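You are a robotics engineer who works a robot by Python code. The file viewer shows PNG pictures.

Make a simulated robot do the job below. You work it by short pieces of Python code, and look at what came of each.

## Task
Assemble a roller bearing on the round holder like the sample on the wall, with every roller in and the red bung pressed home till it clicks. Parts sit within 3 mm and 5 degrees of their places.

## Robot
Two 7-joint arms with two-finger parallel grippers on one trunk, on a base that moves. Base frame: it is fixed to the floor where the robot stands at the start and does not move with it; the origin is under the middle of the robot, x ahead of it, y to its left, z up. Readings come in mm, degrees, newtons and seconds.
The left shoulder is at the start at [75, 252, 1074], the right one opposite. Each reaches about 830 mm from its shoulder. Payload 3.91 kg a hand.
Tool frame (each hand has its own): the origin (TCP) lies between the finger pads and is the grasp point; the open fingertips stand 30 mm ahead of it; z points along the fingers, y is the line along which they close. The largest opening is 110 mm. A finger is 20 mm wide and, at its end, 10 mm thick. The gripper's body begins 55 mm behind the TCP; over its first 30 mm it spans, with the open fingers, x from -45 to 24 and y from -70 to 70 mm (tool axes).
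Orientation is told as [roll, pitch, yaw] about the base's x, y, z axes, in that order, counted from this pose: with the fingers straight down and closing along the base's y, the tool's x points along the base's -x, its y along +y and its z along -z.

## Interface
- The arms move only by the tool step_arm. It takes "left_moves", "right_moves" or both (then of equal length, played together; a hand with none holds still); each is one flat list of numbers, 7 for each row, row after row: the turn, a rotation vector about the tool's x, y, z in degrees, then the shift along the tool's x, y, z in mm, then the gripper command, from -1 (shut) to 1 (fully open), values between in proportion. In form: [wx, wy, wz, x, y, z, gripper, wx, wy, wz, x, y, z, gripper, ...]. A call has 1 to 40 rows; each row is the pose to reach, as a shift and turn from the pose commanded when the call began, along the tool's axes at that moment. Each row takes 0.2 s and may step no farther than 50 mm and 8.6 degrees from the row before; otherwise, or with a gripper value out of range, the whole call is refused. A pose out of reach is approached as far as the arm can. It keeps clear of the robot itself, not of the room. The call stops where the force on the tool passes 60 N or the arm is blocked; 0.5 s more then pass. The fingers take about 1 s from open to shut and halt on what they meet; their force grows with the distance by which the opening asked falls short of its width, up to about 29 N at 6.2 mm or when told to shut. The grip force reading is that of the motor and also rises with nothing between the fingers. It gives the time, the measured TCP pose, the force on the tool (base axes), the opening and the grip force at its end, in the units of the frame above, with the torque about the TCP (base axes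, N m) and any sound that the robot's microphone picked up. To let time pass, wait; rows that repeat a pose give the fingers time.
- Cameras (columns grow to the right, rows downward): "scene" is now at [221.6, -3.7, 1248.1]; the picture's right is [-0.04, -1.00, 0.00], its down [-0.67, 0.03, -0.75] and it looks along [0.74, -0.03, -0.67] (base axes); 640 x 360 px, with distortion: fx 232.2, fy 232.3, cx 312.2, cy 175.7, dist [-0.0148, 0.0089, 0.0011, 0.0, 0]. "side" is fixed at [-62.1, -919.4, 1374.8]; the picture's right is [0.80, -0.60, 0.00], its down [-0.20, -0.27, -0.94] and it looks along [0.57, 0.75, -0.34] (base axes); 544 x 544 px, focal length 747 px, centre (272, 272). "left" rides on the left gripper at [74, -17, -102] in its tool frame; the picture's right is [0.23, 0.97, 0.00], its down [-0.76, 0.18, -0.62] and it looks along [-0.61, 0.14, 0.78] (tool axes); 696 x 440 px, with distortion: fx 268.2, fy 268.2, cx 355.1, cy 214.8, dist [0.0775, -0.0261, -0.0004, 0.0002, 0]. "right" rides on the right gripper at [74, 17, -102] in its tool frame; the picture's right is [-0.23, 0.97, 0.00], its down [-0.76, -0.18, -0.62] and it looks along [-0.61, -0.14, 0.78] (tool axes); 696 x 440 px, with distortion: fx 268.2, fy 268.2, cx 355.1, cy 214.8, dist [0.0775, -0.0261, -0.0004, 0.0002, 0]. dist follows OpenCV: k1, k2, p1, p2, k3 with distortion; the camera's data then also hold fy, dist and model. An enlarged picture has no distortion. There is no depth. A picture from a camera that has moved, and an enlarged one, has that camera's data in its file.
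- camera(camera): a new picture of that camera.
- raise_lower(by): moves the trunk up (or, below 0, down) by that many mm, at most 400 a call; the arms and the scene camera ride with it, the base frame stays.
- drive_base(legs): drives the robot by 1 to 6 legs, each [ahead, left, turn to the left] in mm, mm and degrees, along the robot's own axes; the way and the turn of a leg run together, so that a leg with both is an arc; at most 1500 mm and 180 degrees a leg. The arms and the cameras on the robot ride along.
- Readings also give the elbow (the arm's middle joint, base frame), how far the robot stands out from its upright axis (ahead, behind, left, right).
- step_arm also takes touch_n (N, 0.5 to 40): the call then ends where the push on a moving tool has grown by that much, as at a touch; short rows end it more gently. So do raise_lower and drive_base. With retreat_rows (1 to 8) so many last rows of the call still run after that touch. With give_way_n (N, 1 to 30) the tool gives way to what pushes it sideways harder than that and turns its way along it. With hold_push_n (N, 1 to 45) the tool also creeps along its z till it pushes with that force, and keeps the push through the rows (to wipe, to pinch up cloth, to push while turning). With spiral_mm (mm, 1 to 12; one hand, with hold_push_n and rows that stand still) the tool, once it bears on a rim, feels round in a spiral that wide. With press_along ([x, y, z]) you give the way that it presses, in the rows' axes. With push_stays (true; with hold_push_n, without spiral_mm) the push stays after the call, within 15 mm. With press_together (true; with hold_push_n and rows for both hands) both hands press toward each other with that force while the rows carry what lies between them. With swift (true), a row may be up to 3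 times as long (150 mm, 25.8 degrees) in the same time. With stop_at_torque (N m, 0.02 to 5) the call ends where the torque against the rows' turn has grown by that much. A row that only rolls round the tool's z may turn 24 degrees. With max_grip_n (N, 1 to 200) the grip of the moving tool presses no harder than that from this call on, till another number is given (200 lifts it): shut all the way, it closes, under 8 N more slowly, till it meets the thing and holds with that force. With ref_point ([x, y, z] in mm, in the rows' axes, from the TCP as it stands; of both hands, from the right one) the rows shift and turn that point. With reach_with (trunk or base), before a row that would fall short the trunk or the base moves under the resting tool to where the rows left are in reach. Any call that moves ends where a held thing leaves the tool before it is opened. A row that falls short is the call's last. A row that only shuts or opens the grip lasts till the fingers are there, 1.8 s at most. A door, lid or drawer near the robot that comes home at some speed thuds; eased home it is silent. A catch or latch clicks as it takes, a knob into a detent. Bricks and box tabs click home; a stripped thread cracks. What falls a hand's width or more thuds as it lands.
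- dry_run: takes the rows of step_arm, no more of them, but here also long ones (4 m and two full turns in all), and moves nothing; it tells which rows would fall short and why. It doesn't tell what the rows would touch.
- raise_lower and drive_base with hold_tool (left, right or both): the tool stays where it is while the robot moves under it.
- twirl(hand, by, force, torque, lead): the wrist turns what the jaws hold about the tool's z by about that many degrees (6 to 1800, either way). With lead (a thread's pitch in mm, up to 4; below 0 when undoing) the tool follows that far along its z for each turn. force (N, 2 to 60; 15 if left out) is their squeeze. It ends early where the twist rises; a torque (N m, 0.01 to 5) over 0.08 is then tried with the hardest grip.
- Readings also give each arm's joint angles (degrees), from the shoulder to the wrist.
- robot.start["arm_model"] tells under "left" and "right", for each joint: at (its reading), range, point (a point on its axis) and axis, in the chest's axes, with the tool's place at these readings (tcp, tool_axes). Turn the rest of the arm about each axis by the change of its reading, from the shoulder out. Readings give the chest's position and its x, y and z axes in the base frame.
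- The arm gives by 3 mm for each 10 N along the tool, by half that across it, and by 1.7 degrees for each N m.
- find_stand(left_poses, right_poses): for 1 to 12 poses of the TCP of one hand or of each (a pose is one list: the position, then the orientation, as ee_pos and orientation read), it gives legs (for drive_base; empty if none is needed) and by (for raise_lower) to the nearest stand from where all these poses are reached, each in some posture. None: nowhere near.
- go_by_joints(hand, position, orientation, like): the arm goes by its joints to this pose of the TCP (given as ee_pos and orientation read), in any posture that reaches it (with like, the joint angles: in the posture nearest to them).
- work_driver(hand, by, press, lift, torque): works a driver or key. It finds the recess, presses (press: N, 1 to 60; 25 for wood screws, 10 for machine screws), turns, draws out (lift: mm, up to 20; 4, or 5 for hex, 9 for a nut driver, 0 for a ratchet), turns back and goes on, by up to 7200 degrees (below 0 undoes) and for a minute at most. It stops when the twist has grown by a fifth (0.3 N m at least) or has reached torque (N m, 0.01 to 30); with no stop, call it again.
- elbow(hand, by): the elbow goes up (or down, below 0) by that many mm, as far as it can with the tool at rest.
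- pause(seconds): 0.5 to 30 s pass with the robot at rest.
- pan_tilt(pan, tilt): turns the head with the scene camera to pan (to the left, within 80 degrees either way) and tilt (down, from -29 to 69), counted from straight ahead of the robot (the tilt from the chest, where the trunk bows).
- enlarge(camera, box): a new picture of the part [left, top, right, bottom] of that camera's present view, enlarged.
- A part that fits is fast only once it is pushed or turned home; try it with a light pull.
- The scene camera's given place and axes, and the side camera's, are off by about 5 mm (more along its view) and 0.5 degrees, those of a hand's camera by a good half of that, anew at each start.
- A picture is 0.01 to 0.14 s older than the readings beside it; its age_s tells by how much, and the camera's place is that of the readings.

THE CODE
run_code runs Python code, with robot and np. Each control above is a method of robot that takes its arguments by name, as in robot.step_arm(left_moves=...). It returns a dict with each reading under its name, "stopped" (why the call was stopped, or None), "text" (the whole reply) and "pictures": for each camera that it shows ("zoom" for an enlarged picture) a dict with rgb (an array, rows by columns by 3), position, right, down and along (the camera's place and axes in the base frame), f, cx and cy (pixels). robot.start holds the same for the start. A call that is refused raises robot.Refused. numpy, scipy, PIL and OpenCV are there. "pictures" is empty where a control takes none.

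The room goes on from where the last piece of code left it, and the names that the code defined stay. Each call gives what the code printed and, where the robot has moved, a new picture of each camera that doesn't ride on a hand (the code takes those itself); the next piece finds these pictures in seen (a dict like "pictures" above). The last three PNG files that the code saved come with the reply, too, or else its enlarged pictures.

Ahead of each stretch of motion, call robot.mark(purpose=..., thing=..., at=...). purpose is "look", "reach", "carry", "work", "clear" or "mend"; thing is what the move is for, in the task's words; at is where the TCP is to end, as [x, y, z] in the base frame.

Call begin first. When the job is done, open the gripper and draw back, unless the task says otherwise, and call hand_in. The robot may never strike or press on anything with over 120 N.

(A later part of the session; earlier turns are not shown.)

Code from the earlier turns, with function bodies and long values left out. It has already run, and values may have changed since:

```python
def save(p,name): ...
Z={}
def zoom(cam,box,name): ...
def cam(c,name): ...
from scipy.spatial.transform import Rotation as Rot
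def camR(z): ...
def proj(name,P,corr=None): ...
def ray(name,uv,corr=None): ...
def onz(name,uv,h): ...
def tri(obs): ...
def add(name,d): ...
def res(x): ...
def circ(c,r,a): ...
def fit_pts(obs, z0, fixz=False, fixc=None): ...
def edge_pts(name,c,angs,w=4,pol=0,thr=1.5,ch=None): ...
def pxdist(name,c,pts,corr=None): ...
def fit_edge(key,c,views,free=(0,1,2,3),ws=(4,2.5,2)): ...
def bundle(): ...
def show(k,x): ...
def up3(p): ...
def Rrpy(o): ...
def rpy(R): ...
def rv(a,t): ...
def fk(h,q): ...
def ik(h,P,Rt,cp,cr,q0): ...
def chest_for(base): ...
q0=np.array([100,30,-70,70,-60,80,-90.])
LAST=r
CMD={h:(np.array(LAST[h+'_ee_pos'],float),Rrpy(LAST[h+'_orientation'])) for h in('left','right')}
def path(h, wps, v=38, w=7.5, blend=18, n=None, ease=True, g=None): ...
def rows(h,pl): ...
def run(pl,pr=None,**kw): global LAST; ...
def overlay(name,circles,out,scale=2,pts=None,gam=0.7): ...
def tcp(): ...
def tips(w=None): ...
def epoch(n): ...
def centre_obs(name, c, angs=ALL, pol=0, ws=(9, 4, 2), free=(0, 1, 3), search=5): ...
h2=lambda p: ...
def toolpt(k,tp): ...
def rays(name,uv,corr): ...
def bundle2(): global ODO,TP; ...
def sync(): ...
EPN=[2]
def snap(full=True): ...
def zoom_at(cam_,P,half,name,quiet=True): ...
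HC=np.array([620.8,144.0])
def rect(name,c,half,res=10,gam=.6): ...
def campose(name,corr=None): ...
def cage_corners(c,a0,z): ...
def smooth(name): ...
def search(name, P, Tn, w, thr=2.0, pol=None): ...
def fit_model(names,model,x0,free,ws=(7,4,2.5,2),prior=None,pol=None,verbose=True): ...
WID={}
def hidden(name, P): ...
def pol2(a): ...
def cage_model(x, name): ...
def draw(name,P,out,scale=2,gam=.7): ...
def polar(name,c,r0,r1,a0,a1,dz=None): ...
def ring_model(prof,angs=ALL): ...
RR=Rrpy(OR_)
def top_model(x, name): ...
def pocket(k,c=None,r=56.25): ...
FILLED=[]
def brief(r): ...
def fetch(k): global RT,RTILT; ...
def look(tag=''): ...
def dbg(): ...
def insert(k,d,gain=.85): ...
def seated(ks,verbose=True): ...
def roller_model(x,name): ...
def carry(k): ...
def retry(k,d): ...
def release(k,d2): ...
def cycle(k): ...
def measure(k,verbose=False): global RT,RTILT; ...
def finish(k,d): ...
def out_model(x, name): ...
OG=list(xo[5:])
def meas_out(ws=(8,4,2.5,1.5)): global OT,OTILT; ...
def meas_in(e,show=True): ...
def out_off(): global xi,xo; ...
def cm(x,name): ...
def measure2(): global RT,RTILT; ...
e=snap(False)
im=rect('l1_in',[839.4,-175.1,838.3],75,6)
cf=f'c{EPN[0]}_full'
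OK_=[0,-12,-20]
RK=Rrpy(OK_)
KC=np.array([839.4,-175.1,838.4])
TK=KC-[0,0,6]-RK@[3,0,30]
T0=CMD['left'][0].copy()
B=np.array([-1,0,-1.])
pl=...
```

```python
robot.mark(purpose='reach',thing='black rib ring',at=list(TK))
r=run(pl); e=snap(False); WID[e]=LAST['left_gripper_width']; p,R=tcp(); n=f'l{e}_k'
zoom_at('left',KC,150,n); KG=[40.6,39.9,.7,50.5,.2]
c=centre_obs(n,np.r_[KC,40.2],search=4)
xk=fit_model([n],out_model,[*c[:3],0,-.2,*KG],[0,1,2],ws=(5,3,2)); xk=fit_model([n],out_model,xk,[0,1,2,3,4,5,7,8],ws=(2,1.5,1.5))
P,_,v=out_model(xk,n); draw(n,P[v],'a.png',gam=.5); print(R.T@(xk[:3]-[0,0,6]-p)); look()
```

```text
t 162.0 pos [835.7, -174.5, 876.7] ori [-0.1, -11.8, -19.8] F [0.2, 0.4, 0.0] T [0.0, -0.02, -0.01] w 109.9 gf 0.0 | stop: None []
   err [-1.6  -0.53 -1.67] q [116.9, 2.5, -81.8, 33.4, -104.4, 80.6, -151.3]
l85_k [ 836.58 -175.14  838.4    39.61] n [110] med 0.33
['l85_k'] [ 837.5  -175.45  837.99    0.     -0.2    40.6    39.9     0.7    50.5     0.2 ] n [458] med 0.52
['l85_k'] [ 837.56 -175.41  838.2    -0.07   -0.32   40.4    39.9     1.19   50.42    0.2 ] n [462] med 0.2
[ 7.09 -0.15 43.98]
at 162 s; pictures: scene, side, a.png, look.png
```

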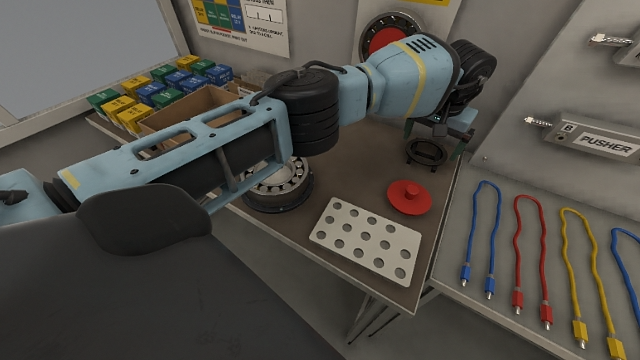

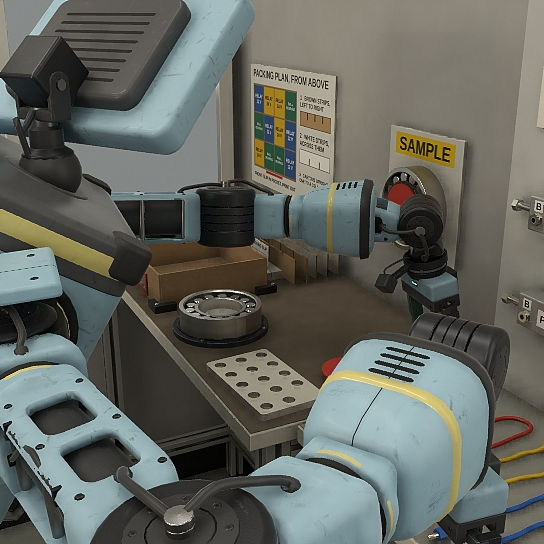

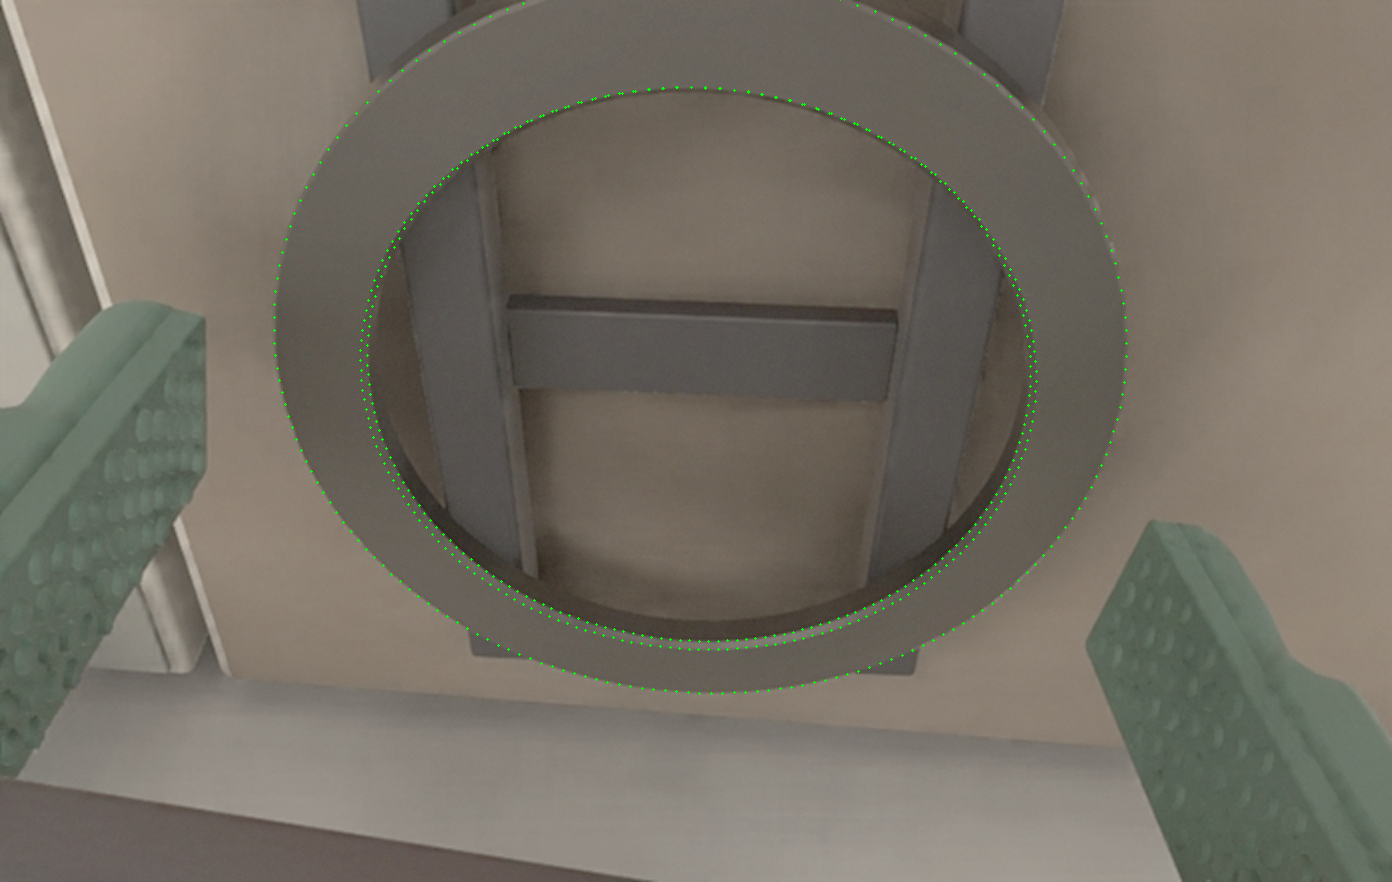

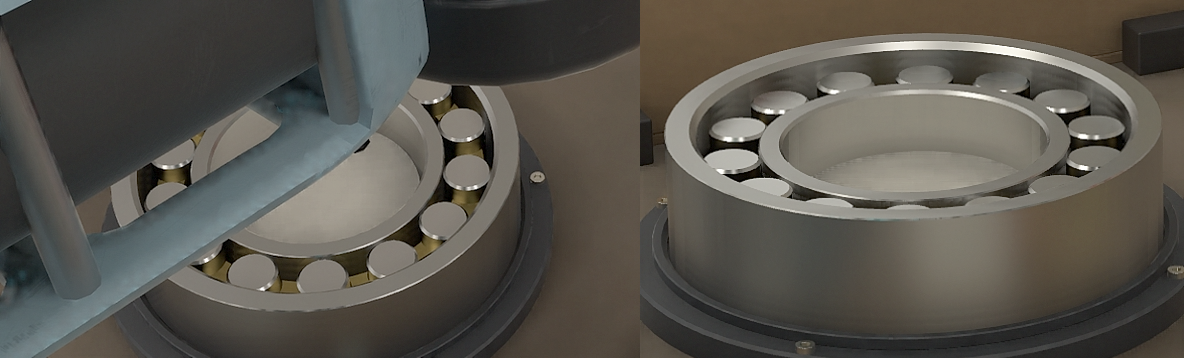

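```python
KG=list(xk[5:]); TBK=xk[3:5].copy()
T0=CMD['left'][0].copy(); T=T0+(xk[:3]-[0,0,6]-p)-R@[2.5,0,30]
r=run([(T+[0,0,4],RK,110),(T,RK,110),(T,RK,0)])
KT=np.array([2.5,0,30])+RK.T@[0,0,6]; KTILT=TBK.copy()
def meas_k():
    global KT,KTILT
    e=snap(False); WID[e]=LAST['left_gripper_width']; p,R=tcp(); n=f'l{e}_k'; zoom_at('left',p+R@(KT+[6,0,0]),185,n); best=None
    for dx in(-1.5,0,1.5):
        for dz in(-1.5,0,1.5):
            x=fit_model([n],out_model,[*(p+R@(KT+[dx,0,dz])),*KTILT,*KG],[0,1,2,3,4],ws=(4,2.5,1.5),verbose=False); sc=fit_model.q[0]/(.2+fit_model.q[1])
            if best is None or sc>best[0]: best=(sc,x,fit_model.q)
    x=best[1]; KT=R.T@(x[:3]-p); KTILT=x[3:5].copy(); low=(p+R@[10,0,30])[2]
    print('rib',x[:3],'tilt',KTILT-TBK,'in tool',KT,best[2],'low corner under top',round(x[2]-low,1)); P,_,v=out_model(x,n); draw(n,P[v],'a.png',gam=.5); return x
xk=meas_k()
```

```text
t 163.6 pos [833.5, -173.9, 861.4] ori [-0.2, -11.7, -19.7] F [-0.4, -0.4, -0.2] T [-0.03, -0.03, 0.0] w 101.0 gf 29.5 | stop: None []
   err [-2.2  -0.32 -2.34] q [115.5, 3.3, -82.3, 34.9, -104.9, 79.3, -150.3]
rib [ 837.53 -175.75  837.83] tilt [ 0.   -0.17] in tool [ 0.45 -0.3  23.98] (431, 0.2104158783172591) low corner under top 7.8
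at 164 s; pictures: scene, side, a.png
```

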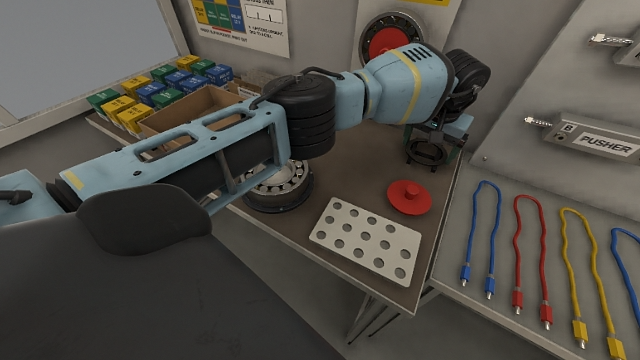

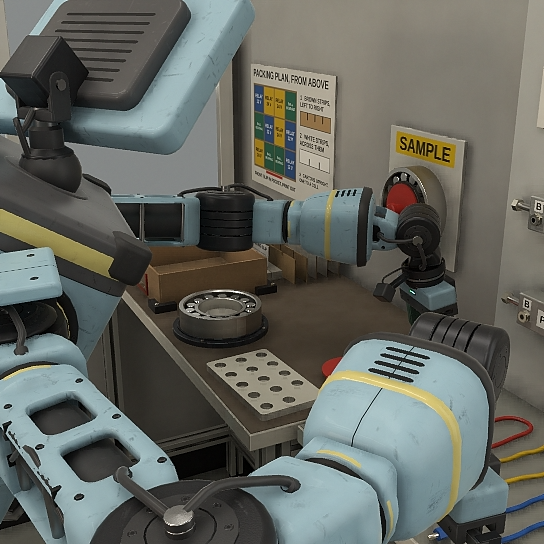

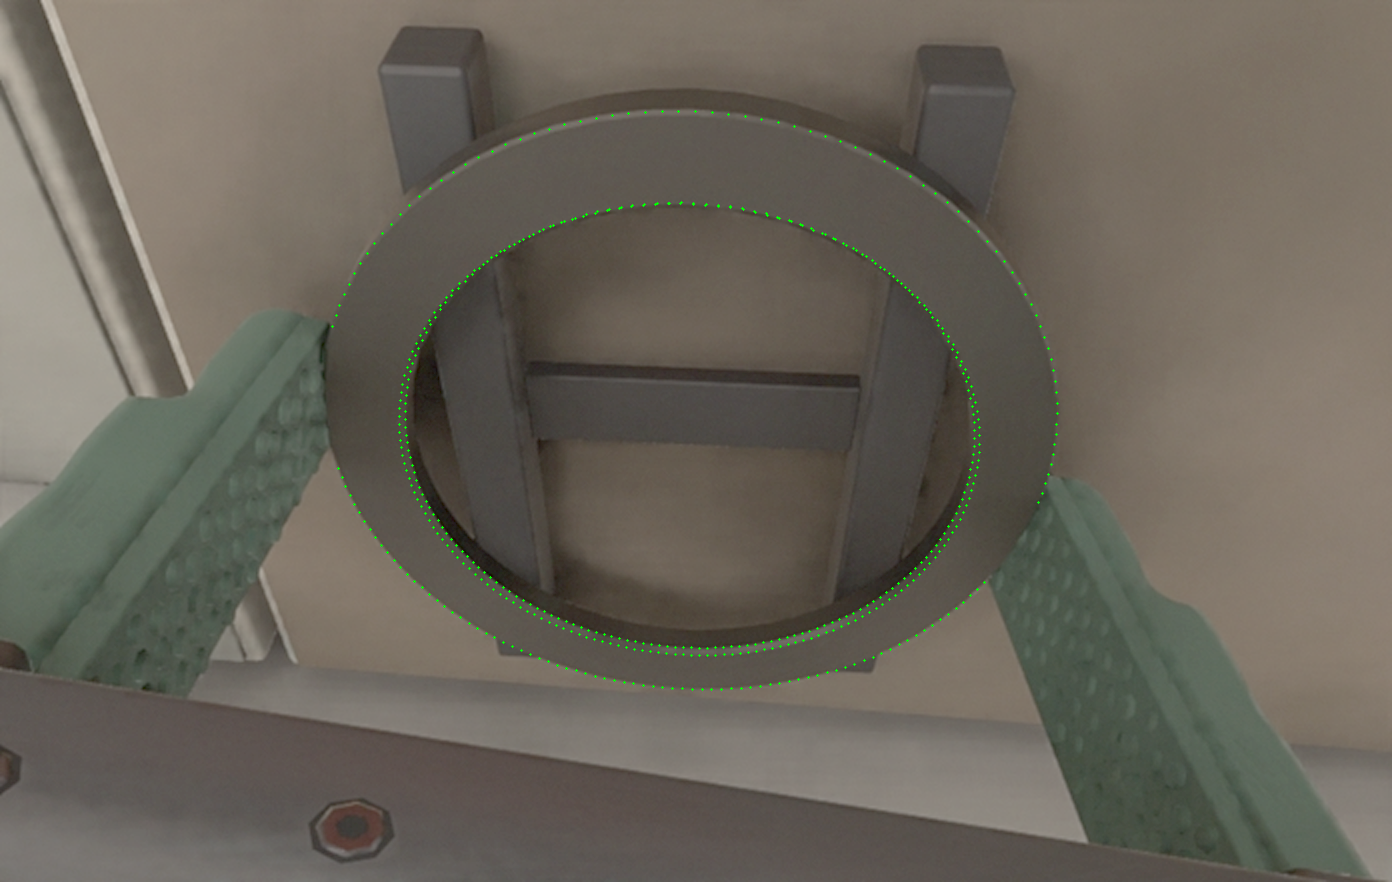

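```python
T0=CMD['left'][0].copy(); OK2=[0,-12,-10]; RK2=Rrpy(OK2); B=np.array([-2,0,-.5])
H=np.array([620.8,143.9,863.5+6+6.5])-RK2@KT-B
robot.mark(purpose='carry',thing='black rib ring',at=list(H-[0,0,6]))
pl=path('left',[(T0+[-8,8,46],RK),(np.r_[(T0[:2]+H[:2])/2,932],[0,-12,-15]),(H+[0,0,22],OK2),(H,OK2)],v=34,blend=14)
pl=pl[:-1]+[(H+[0,0,3],RK2,0),pl[-1]]
print(robot.dry_run(left_moves=rows('left',pl))['text'])
r=run(pl)
def k_off():
    xk=meas_k(); e=EPN[0]; n=f'l{e}_k'; best=None
    def om(x,name):
        P,T,v=out_model(x,name)
        if name is not None:
            pc=campose(name)[0]
            for h in(0,6):
                if xk[2]-h>x[2]-3: rr=np.linalg.norm((P+(pc-P)*((xk[2]-h-P[:,2])/(pc[2]-P[:,2]))[:,None])[:,:2]-xk[:2],axis=1); v&=(rr>52)|(rr<39)
        return P,T,v
    for dx in(-1.5,0,1.5):
        for dy in(-1,1):
            x=fit_model([n],om,[620.5+dx,144+dy,869,.05,-.2,*OG],[0,1,2],ws=(4,2.5,1.5),verbose=False); sc=fit_model.q[0]/(.2+fit_model.q[1])
            if best is None or sc>best[0]: best=(sc,x,fit_model.q)
    xo=best[1]; d=xo[:3]+[.25,.3,-.1]-xk[:3]; print('outer',xo[:3],best[2],'to place',d)
    P,_,v=om(xo,n); P2,_,v2=out_model(xk,n); draw(n,np.vstack([P[v],P2[v2]]),'a.png',gam=.6); return d
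d=k_off(); look()
```

```text
every row is in reach
t 167.3 pos [616.3, 143.8, 899.4] ori [0.0, -12.1, -10.2] F [-0.7, 0.1, -2.3] T [-0.02, -0.01, 0.01] w 101.0 gf 29.1 | stop: None []
   err [-2.08 -1.18 -0.65] q [112.2, 77.0, -78.9, 131.9, -100.9, 87.3, -117.8]
rib [621.16 143.17 875.78] tilt [ 0.27 -0.32] in tool [ 0.17  0.24 24.12] (357, 0.20244076125705887) low corner under top 7.8
outer [620.41 143.96 870.02] (326, 0.13391556165035773) to place [-0.5   1.09 -5.86]
at 167 s; pictures: scene, side, a.png, look.png
```

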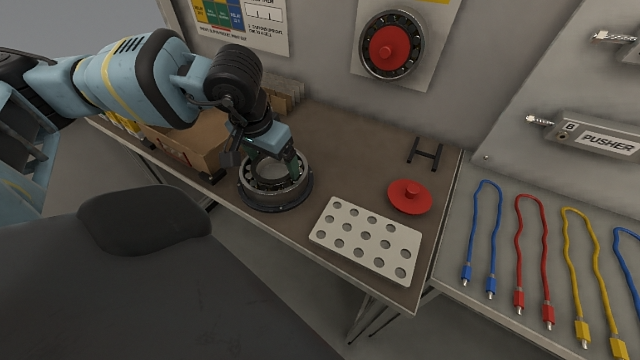

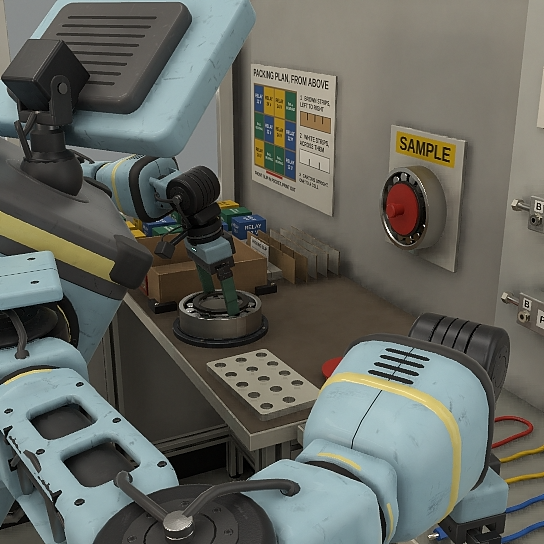

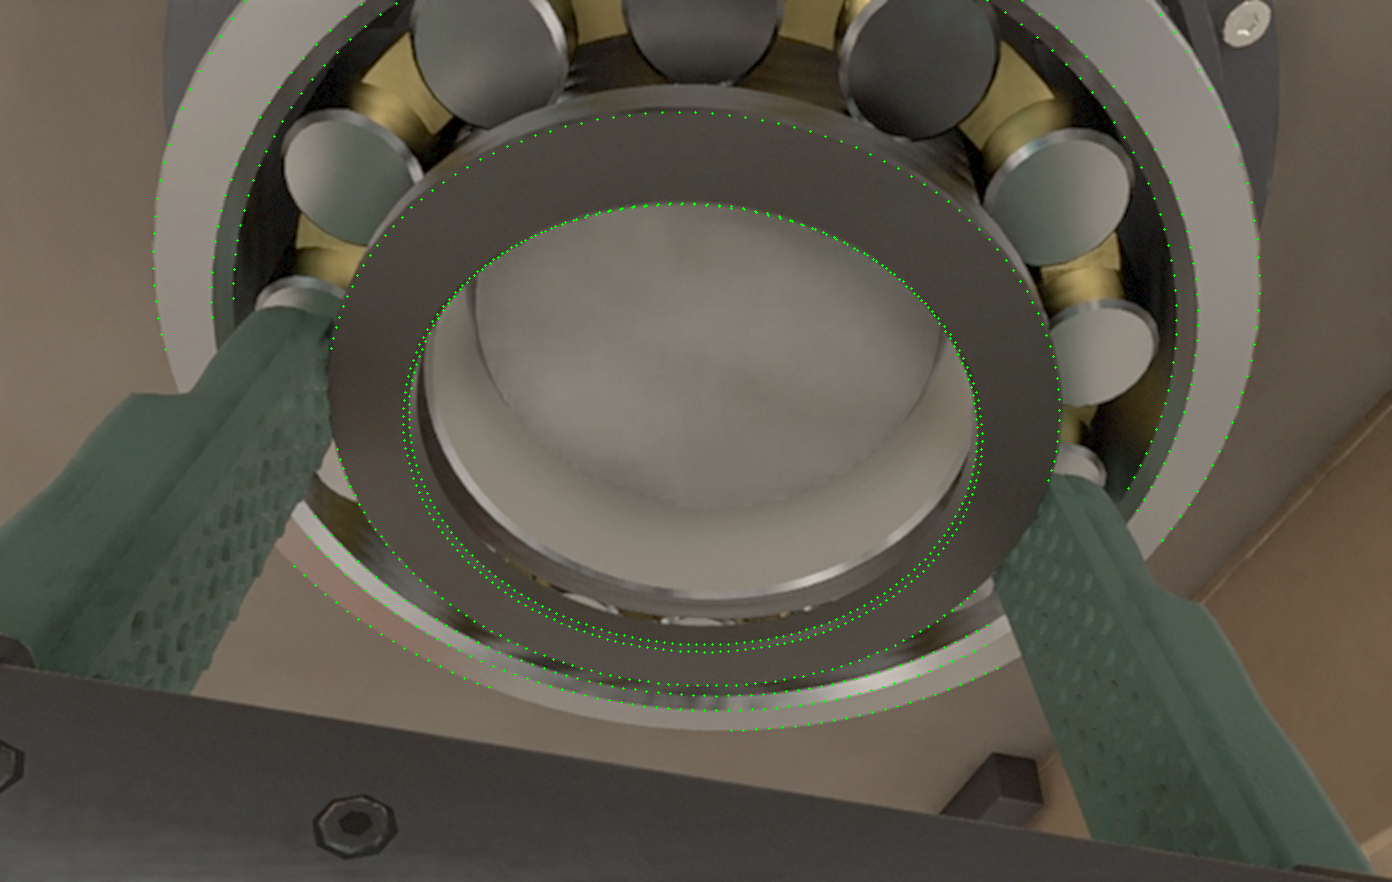

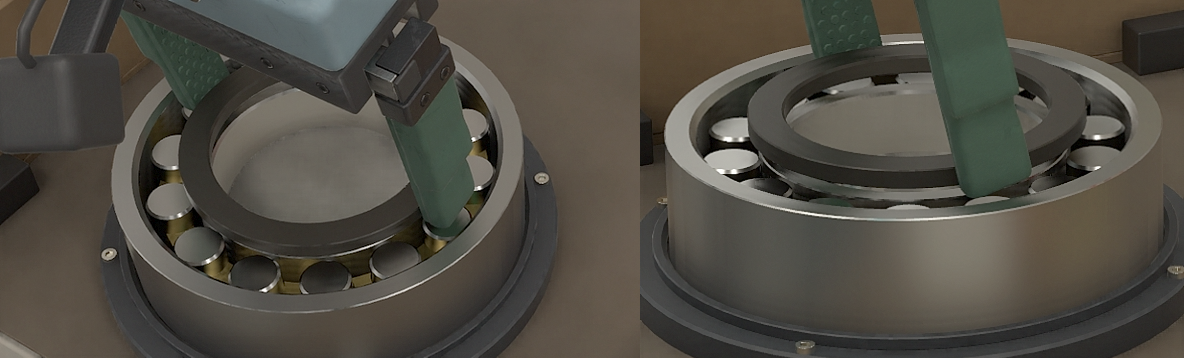

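```python
T0=CMD['left'][0].copy(); dd=np.r_[.85*d[:2],0]; d0=d.copy()
r=run([(T0+dd+[0,0,-3],RK2,0),(T0+dd+[0,0,-5.2],RK2,0)],touch_n=5)
d=k_off()
if r['stopped']: CMD['left']=(T0+dd+[0,0,d0[2]-d[2]],RK2)
look()
```

```text
t 168.3 pos [614.9, 146.1, 893.0] ori [0.0, -12.1, -10.2] F [0.4, 0.5, -0.5] T [0.01, 0.03, 0.02] w 101.0 gf 29.1 | stop: None []
   err [-3.05  0.19 -1.85] q [111.5, 77.4, -79.3, 132.1, -101.5, 86.6, -117.9]
rib [619.78 145.08 869.55] tilt [ 0.11 -0.05] in tool [ 0.04 -0.14 23.98] (361, 0.19557881563655496) low corner under top 8.0
outer [620.13 144.52 869.11] (283, 0.09468230319058879) to place [ 0.6  -0.26 -0.53]
at 168 s; pictures: scene, side, a.png, look.png
```

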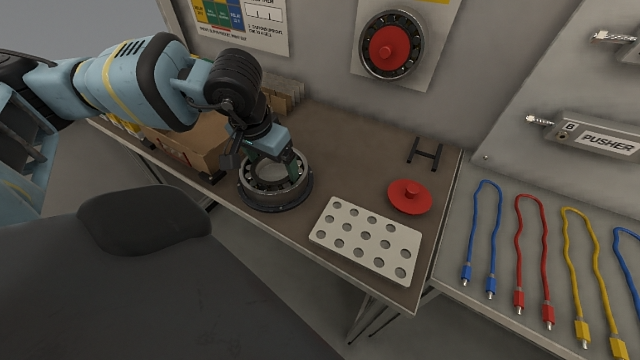

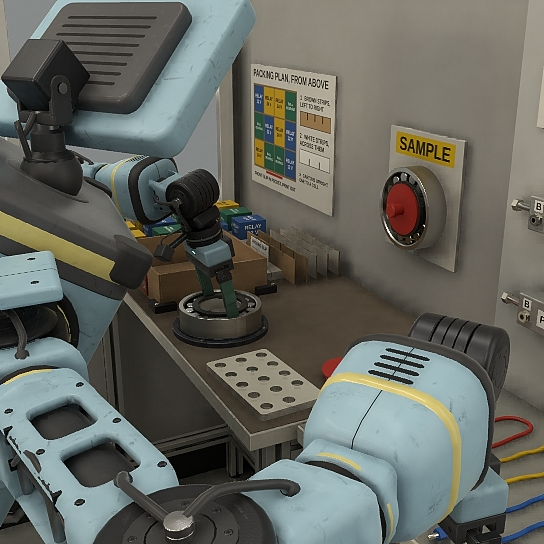

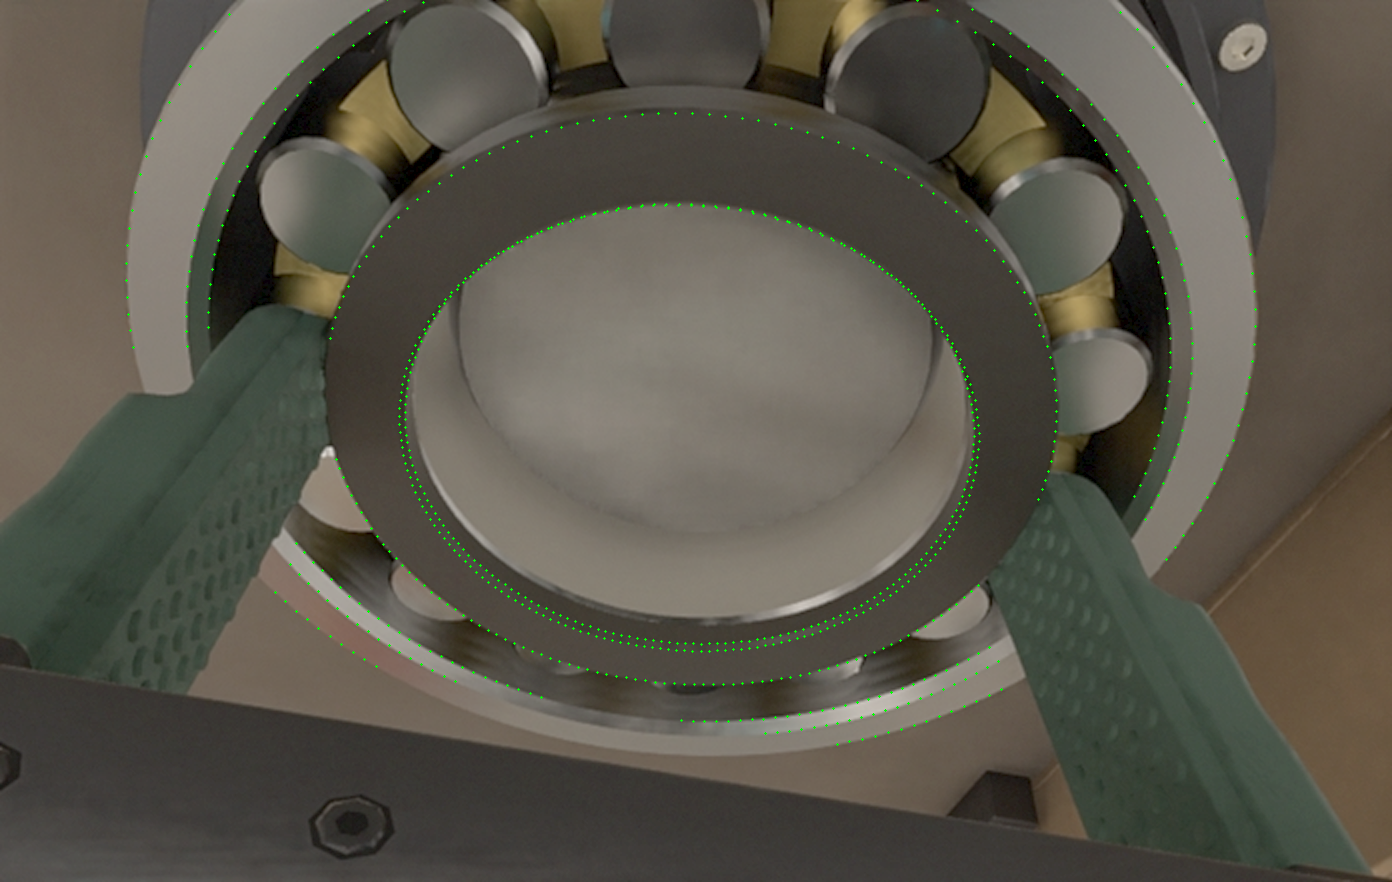

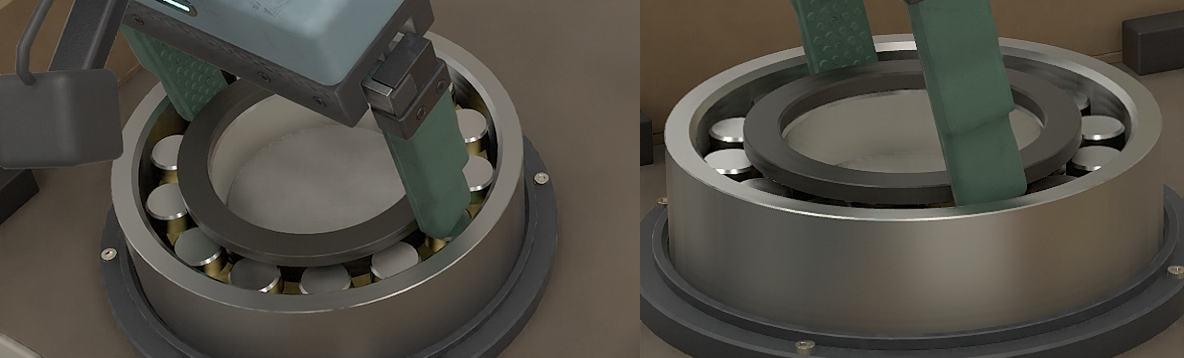

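```python
T0=CMD['left'][0].copy(); robot.mark(purpose='clear',thing='black rib ring',at=list(T0))
r=run([(T0,RK2,106)])
BC=np.array([675.3,-148.3,837.3]); OB_=[0,0,-10]; RB=Rrpy(OB_); TBg=BC+[0,0,31]; B=np.array([-1,0,-1.])
robot.mark(purpose='reach',thing='red bung',at=list(TBg))
pl=path('left',[(T0+[0,0,30],RK2,106),(np.r_[(T0[:2]+TBg[:2])/2,940],[0,-6,-10],44),(TBg+[0,4,56]-B,OB_,44),(TBg+[0,0,29]-B,OB_,44)],v=34,blend=10)
print(pl[0][0]-T0,pl[0][2],pl[1][0]-T0,pl[1][2])
r=run(pl); e=snap(False); WID[e]=LAST['left_gripper_width']; p,R=tcp(); n=f'l{e}_b'
zoom_at('left',BC+[0,0,8],135,n); c=centre_obs(n,np.r_[BC-[0,0,.4],46],search=4); ck=centre_obs(n,np.r_[c[:2],861,13],search=3)
overlay(n,[c,ck],'a.png'); look()
for m in 'cs':
    xo=fit_model([f'{m}{e}_h'],out_model,[620.8,143.8,869.6,0,0,*OG],[0,1],ws=(4,2,1.5)); xk=fit_model([f'{m}{e}_h'],out_model,[*xo[:3],0,0,*KG],[0,1],ws=(4,2,1.5))
overlay('s_cage',[],'b.png',gam=.55)
```

```text
t 168.9 pos [615.0, 146.0, 893.0] ori [0.0, -12.1, -10.2] F [-0.4, -0.1, -0.3] T [0.05, -0.01, 0.02] w 106.3 gf 0.1 | stop: None []
   err [-2.95  0.09 -1.85] q [111.5, 77.4, -79.3, 132.1, -101.5, 86.6, -117.9]
[ 0.   -0.01 17.73] 106 [  3.81 -19.53  32.01] 44
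t 171.7 pos [673.9, -146.6, 895.6] ori [0.1, 0.1, -9.7] F [-0.1, 0.3, 0.1] T [0.01, 0.03, 0.03] w 44.1 gf 0.0 | stop: None []
   err [-2.4  1.7 -2.7] q [117.8, 20.4, -83.1, 83.6, -93.9, 95.2, -109.3]
l89_b [ 674.25 -147.64  836.9    45.87] n [88] med 0.27
l89_b [ 673.42 -147.66  861.     12.8 ] n [112] med 0.11
['c89_h'] [620.63 143.61 869.6    0.     0.    67.43  65.4    2.08  74.47   0.09] n [475] med 0.33
['c89_h'] [620.54 144.12 869.6    0.     0.    40.4   39.9    1.19  50.42   0.2 ] n [436] med 0.35
['s89_h'] [620.71 143.34 869.6    0.     0.    67.43  65.4    2.08  74.47   0.09] n [424] med 0.31
['s89_h'] [620.63 144.01 869.6    0.     0.    40.4   39.9    1.19  50.42   0.2 ] n [404] med 0.5
at 172 s; pictures: scene, side, a.png, look.png, b.png
```

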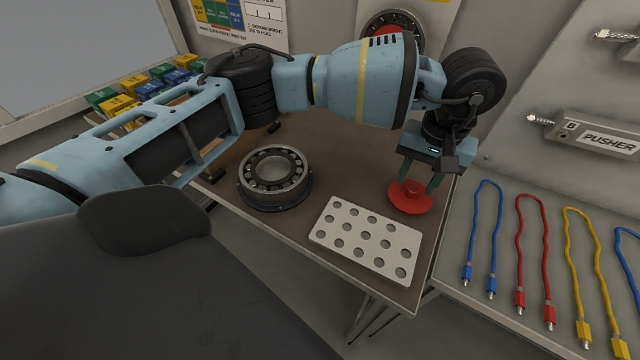

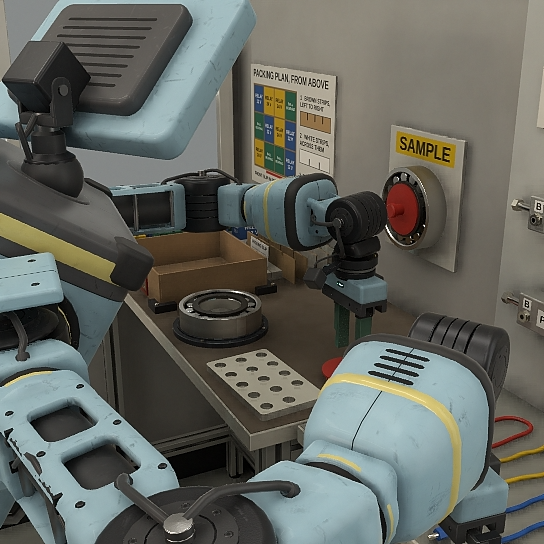

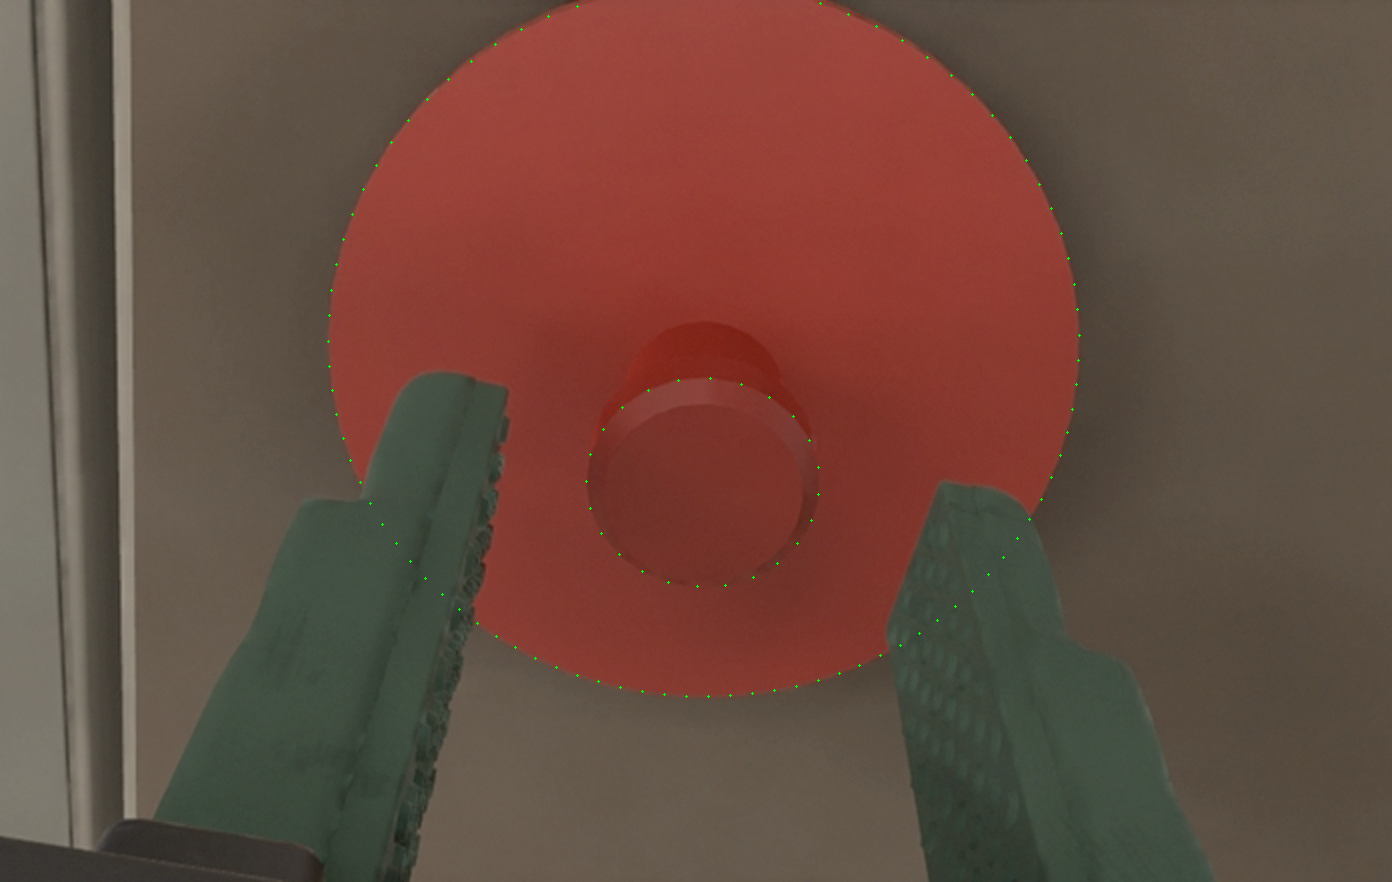

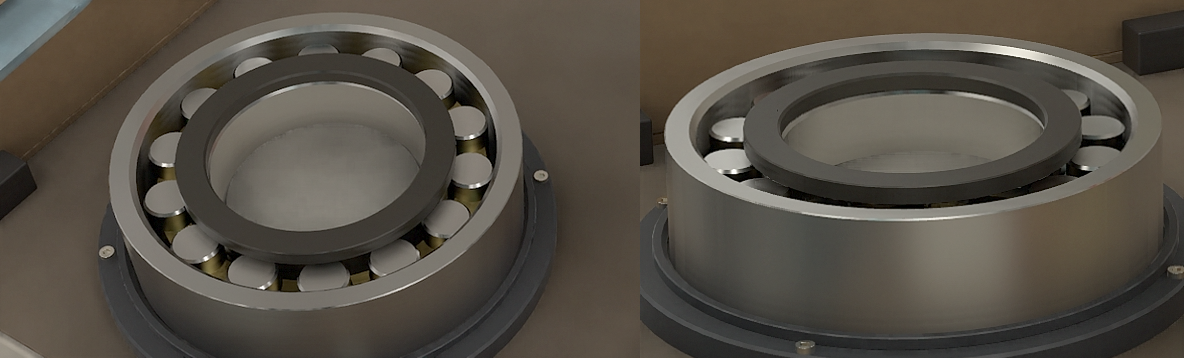

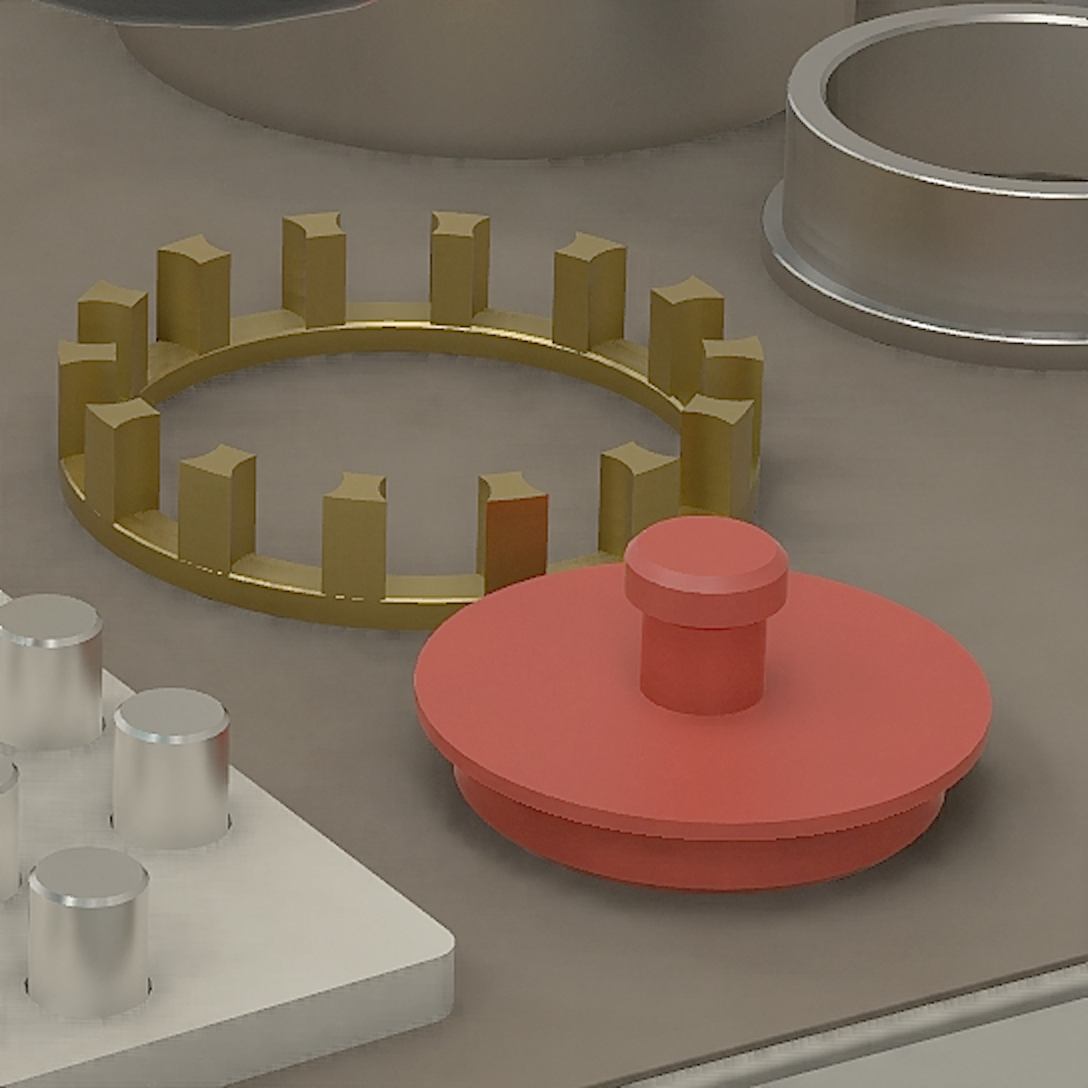

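```python
def bung_model(x,name):
    a=np.radians(np.arange(0,360,3.)); b=np.radians(np.arange(0,360,8.)); N=np.vstack([pol2(a),pol2(b)])
    P=np.vstack([46*pol2(a),x[5]*pol2(b)+[0,0,x[6]]]); Rm=Rot.from_rotvec(np.radians([x[3],x[4],0])).as_matrix(); P=P@Rm.T+x[:3]
    return P,np.c_[N@Rm.T,np.cross([0,0,1],N)@Rm.T],(None if name is None else ~hidden(name,P))
xb=fit_model([n],bung_model,[674.5,-147.7,836.4,.05,-.2,13,22.8],[0,1,2,3,4,5,6],ws=(3,2,1.5)); BG=list(xb[5:]); TBB=xb[3:5].copy()
T0=CMD['left'][0].copy(); T=T0+(xb[:3]-p)+[0,0,31.5]
r=run([(T+[0,0,16],RB,44),(T+[0,0,4],RB,38),(T,RB,38),(T,RB,0)])
BTt=np.array([0,0,31.5]); BTILT=TBB.copy()
def meas_b():
    global BTt,BTILT
    e=snap(False); WID[e]=LAST['left_gripper_width']; p,R=tcp(); n=f'l{e}_b'; zoom_at('left',p+R@[10,0,30],200,n); best=None
    for dx in(-1.5,0,1.5):
        for dz in(-1.5,0,1.5):
            x=fit_model([n],bung_model,[*(p+R@(BTt+[dx,0,dz])),*BTILT,*BG],[0,1,2,3,4],ws=(4,2.5,1.5),verbose=False); sc=fit_model.q[0]/(.2+fit_model.q[1])
            if best is None or sc>best[0]: best=(sc,x,fit_model.q)
    x=best[1]; BTt=R.T@(x[:3]-p); BTILT=x[3:5].copy()
    print('bung',x[:3],'tilt',BTILT-TBB,'in tool',BTt,best[2]); P,_,v=bung_model(x,n); draw(n,P[v],'a.png'); return x
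def b_off():
    xb=meas_b(); e=EPN[0]; n=f'l{e}_b'; best=None
    def om(x,name):
        P,T,v=out_model(x,name)
        if name is not None:
            pc=campose(name)[0]; v&=np.linalg.norm((P+(pc-P)*((xb[2]-P[:,2])/(pc[2]-P[:,2]))[:,None])[:,:2]-xb[:2],axis=1)>47.5
        return P,T,v
    for dx in(-1.5,0,1.5):
        for dy in(-1,1):
            x=fit_model([n],om,[620.5+dx,144+dy,869,.05,-.2,*OG],[0,1,2],ws=(4,2.5,1.5),verbose=False); sc=fit_model.q[0]/(.2+fit_model.q[1])
            if best is None or sc>best[0]: best=(sc,x,fit_model.q)
    xo=best[1]; foot=xb[:3]+Rot.from_rotvec(np.radians([*(BTILT-TBB),0])).apply([0,0,-17]); d=xo[:3]+[.15,.35,3-17]-foot; print('outer',xo[:3],best[2],'to home',d)
    P,_,v=om(xo,n); P2,_,v2=bung_model(xb,n); draw(n,np.vstack([P[v],P2[v2]]),'a.png',gam=.7); return d
xb=meas_b(); assert 23<LAST['left_gripper_width']<27.5
T0=CMD['left'][0].copy(); B=np.array([-2,-.3,-1.]); H=np.array([620.8,143.9,872.6+14+4])-RB@BTt-B
robot.mark(purpose='carry',thing='red bung',at=list(H-[0,0,18]))
pl=path('left',[(T0+[0,4,48],RB),(np.r_[(T0[:2]+H[:2])/2,942],RB),(H+[0,0,18],RB),(H,RB)],v=34,blend=14)
r=run(pl[:-1]+[(H+[0,0,3],RB,0),pl[-1]]); d=b_off(); look()
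```

```text
['l89_b'] [ 674.44 -147.63  836.03    0.04   -0.7    12.88   23.59] n [119] med 0.09
t 173.1 pos [674.0, -148.6, 869.2] ori [0.0, 0.1, -9.7] F [-0.3, -0.7, 1.0] T [0.0, 0.02, -0.01] w 24.4 gf 28.7 | stop: None []
   err [-2.84  0.73 -1.03] q [115.4, 20.2, -84.4, 83.2, -95.9, 92.9, -109.6]
bung [ 673.62 -148.92  836.93] tilt [0.06 0.08] in tool [ 0.27 -0.38 32.27] (116, 0.1567063477480813)
t 176.2 pos [621.3, 144.8, 923.1] ori [0.0, 0.1, -9.7] F [0.7, -0.2, 0.1] T [-0.03, -0.02, 0.05] w 24.4 gf 29.3 | stop: None []
   err [-1.83  0.27 -0.77] q [114.7, 71.7, -75.9, 122.0, -87.5, 97.8, -122.0]
bung [621.03 144.67 890.7 ] tilt [-0.09 -1.26] in tool [ 0.19 -0.17 32.4 ] (101, 0.20606481065731505)
outer [619.92 143.68 868.92] (323, 0.12316613966754986) to home [ -1.33  -0.62 -18.78]
at 176 s; pictures: scene, side, a.png, look.png
```

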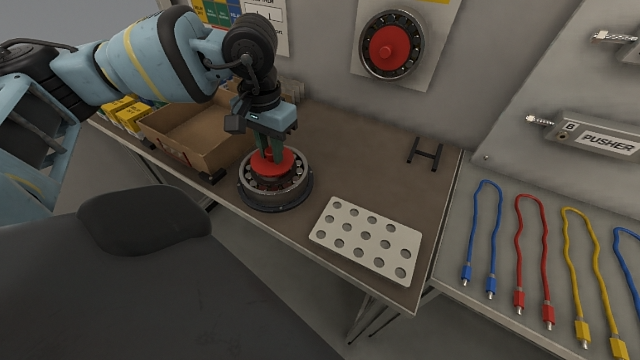

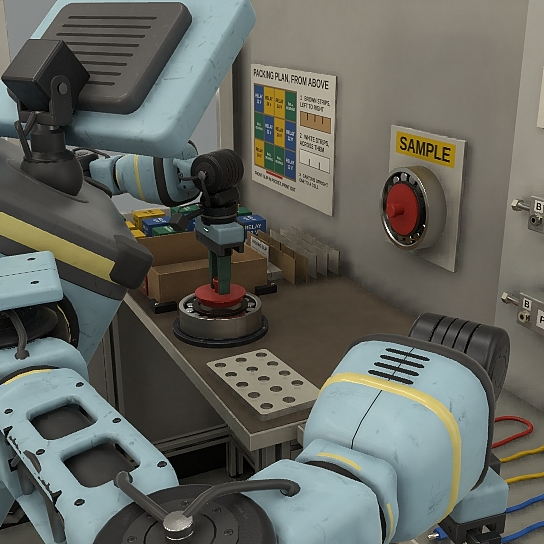

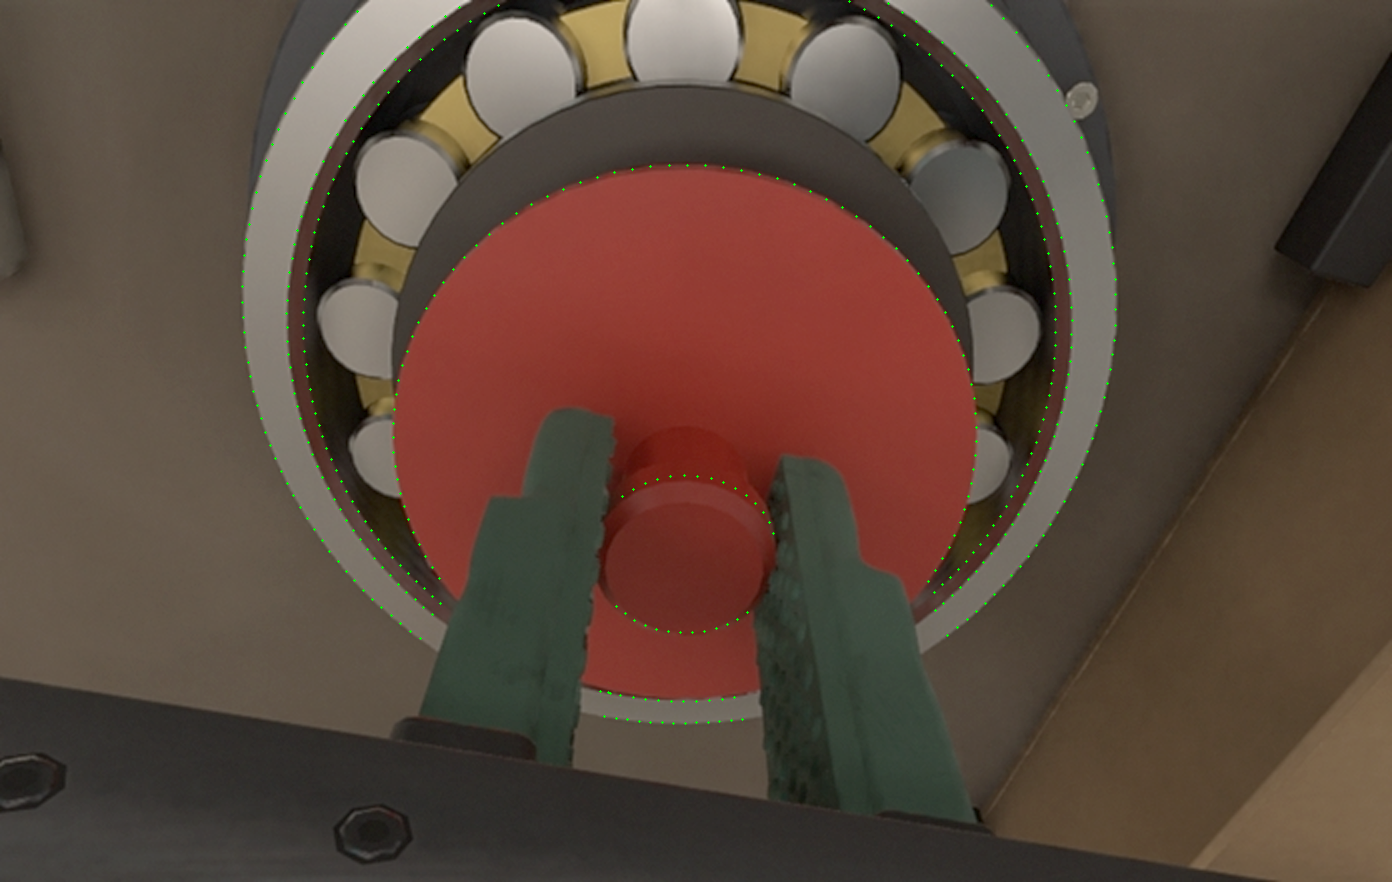

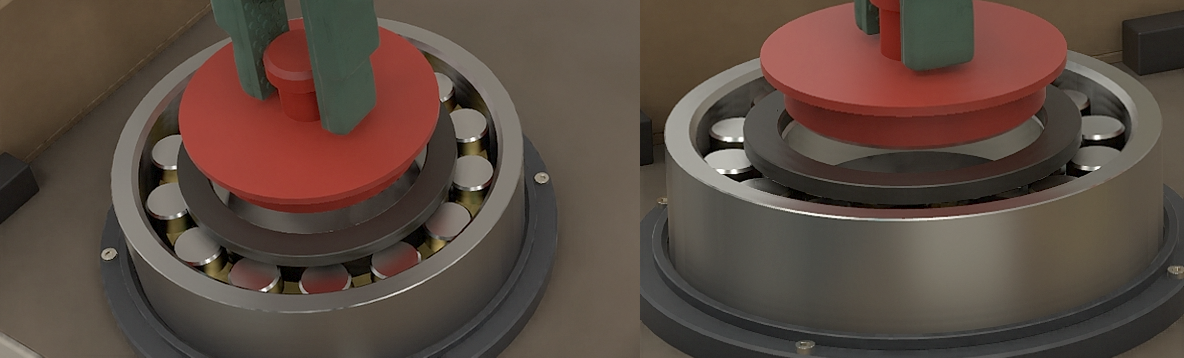

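```python
T0=CMD['left'][0].copy(); dd=np.array([-1.0,-0.55,0]); z0=tcp()[0][2]
r=run([(T0+dd+[0,0,z],RB,0) for z in(-3,-8,-13,-18.5)],touch_n=8)
if r['stopped']: CMD['left']=(T0+dd+[0,0,r['left_ee_pos'][2]-z0],RB)
d=b_off(); look()
```

```text
t 177.4 pos [620.0, 144.2, 904.9] ori [-0.1, 0.0, -9.8] F [0.9, -0.5, 0.9] T [-0.03, -0.01, -0.01] w 24.4 gf 29.4 | stop: None []
   err [-2.13  0.22 -0.47] q [112.5, 72.0, -76.8, 122.7, -89.7, 95.5, -121.7]
bung [619.91 144.43 872.83] tilt [ 0.02 -0.37] in tool [ 0.13  0.27 32.07] (114, 0.14276845318897213)
outer [620.17 144.41 868.99] (323, 0.10733001746967853) to home [ 0.3   0.32 -0.84]
at 177 s; pictures: scene, side, a.png, look.png
```

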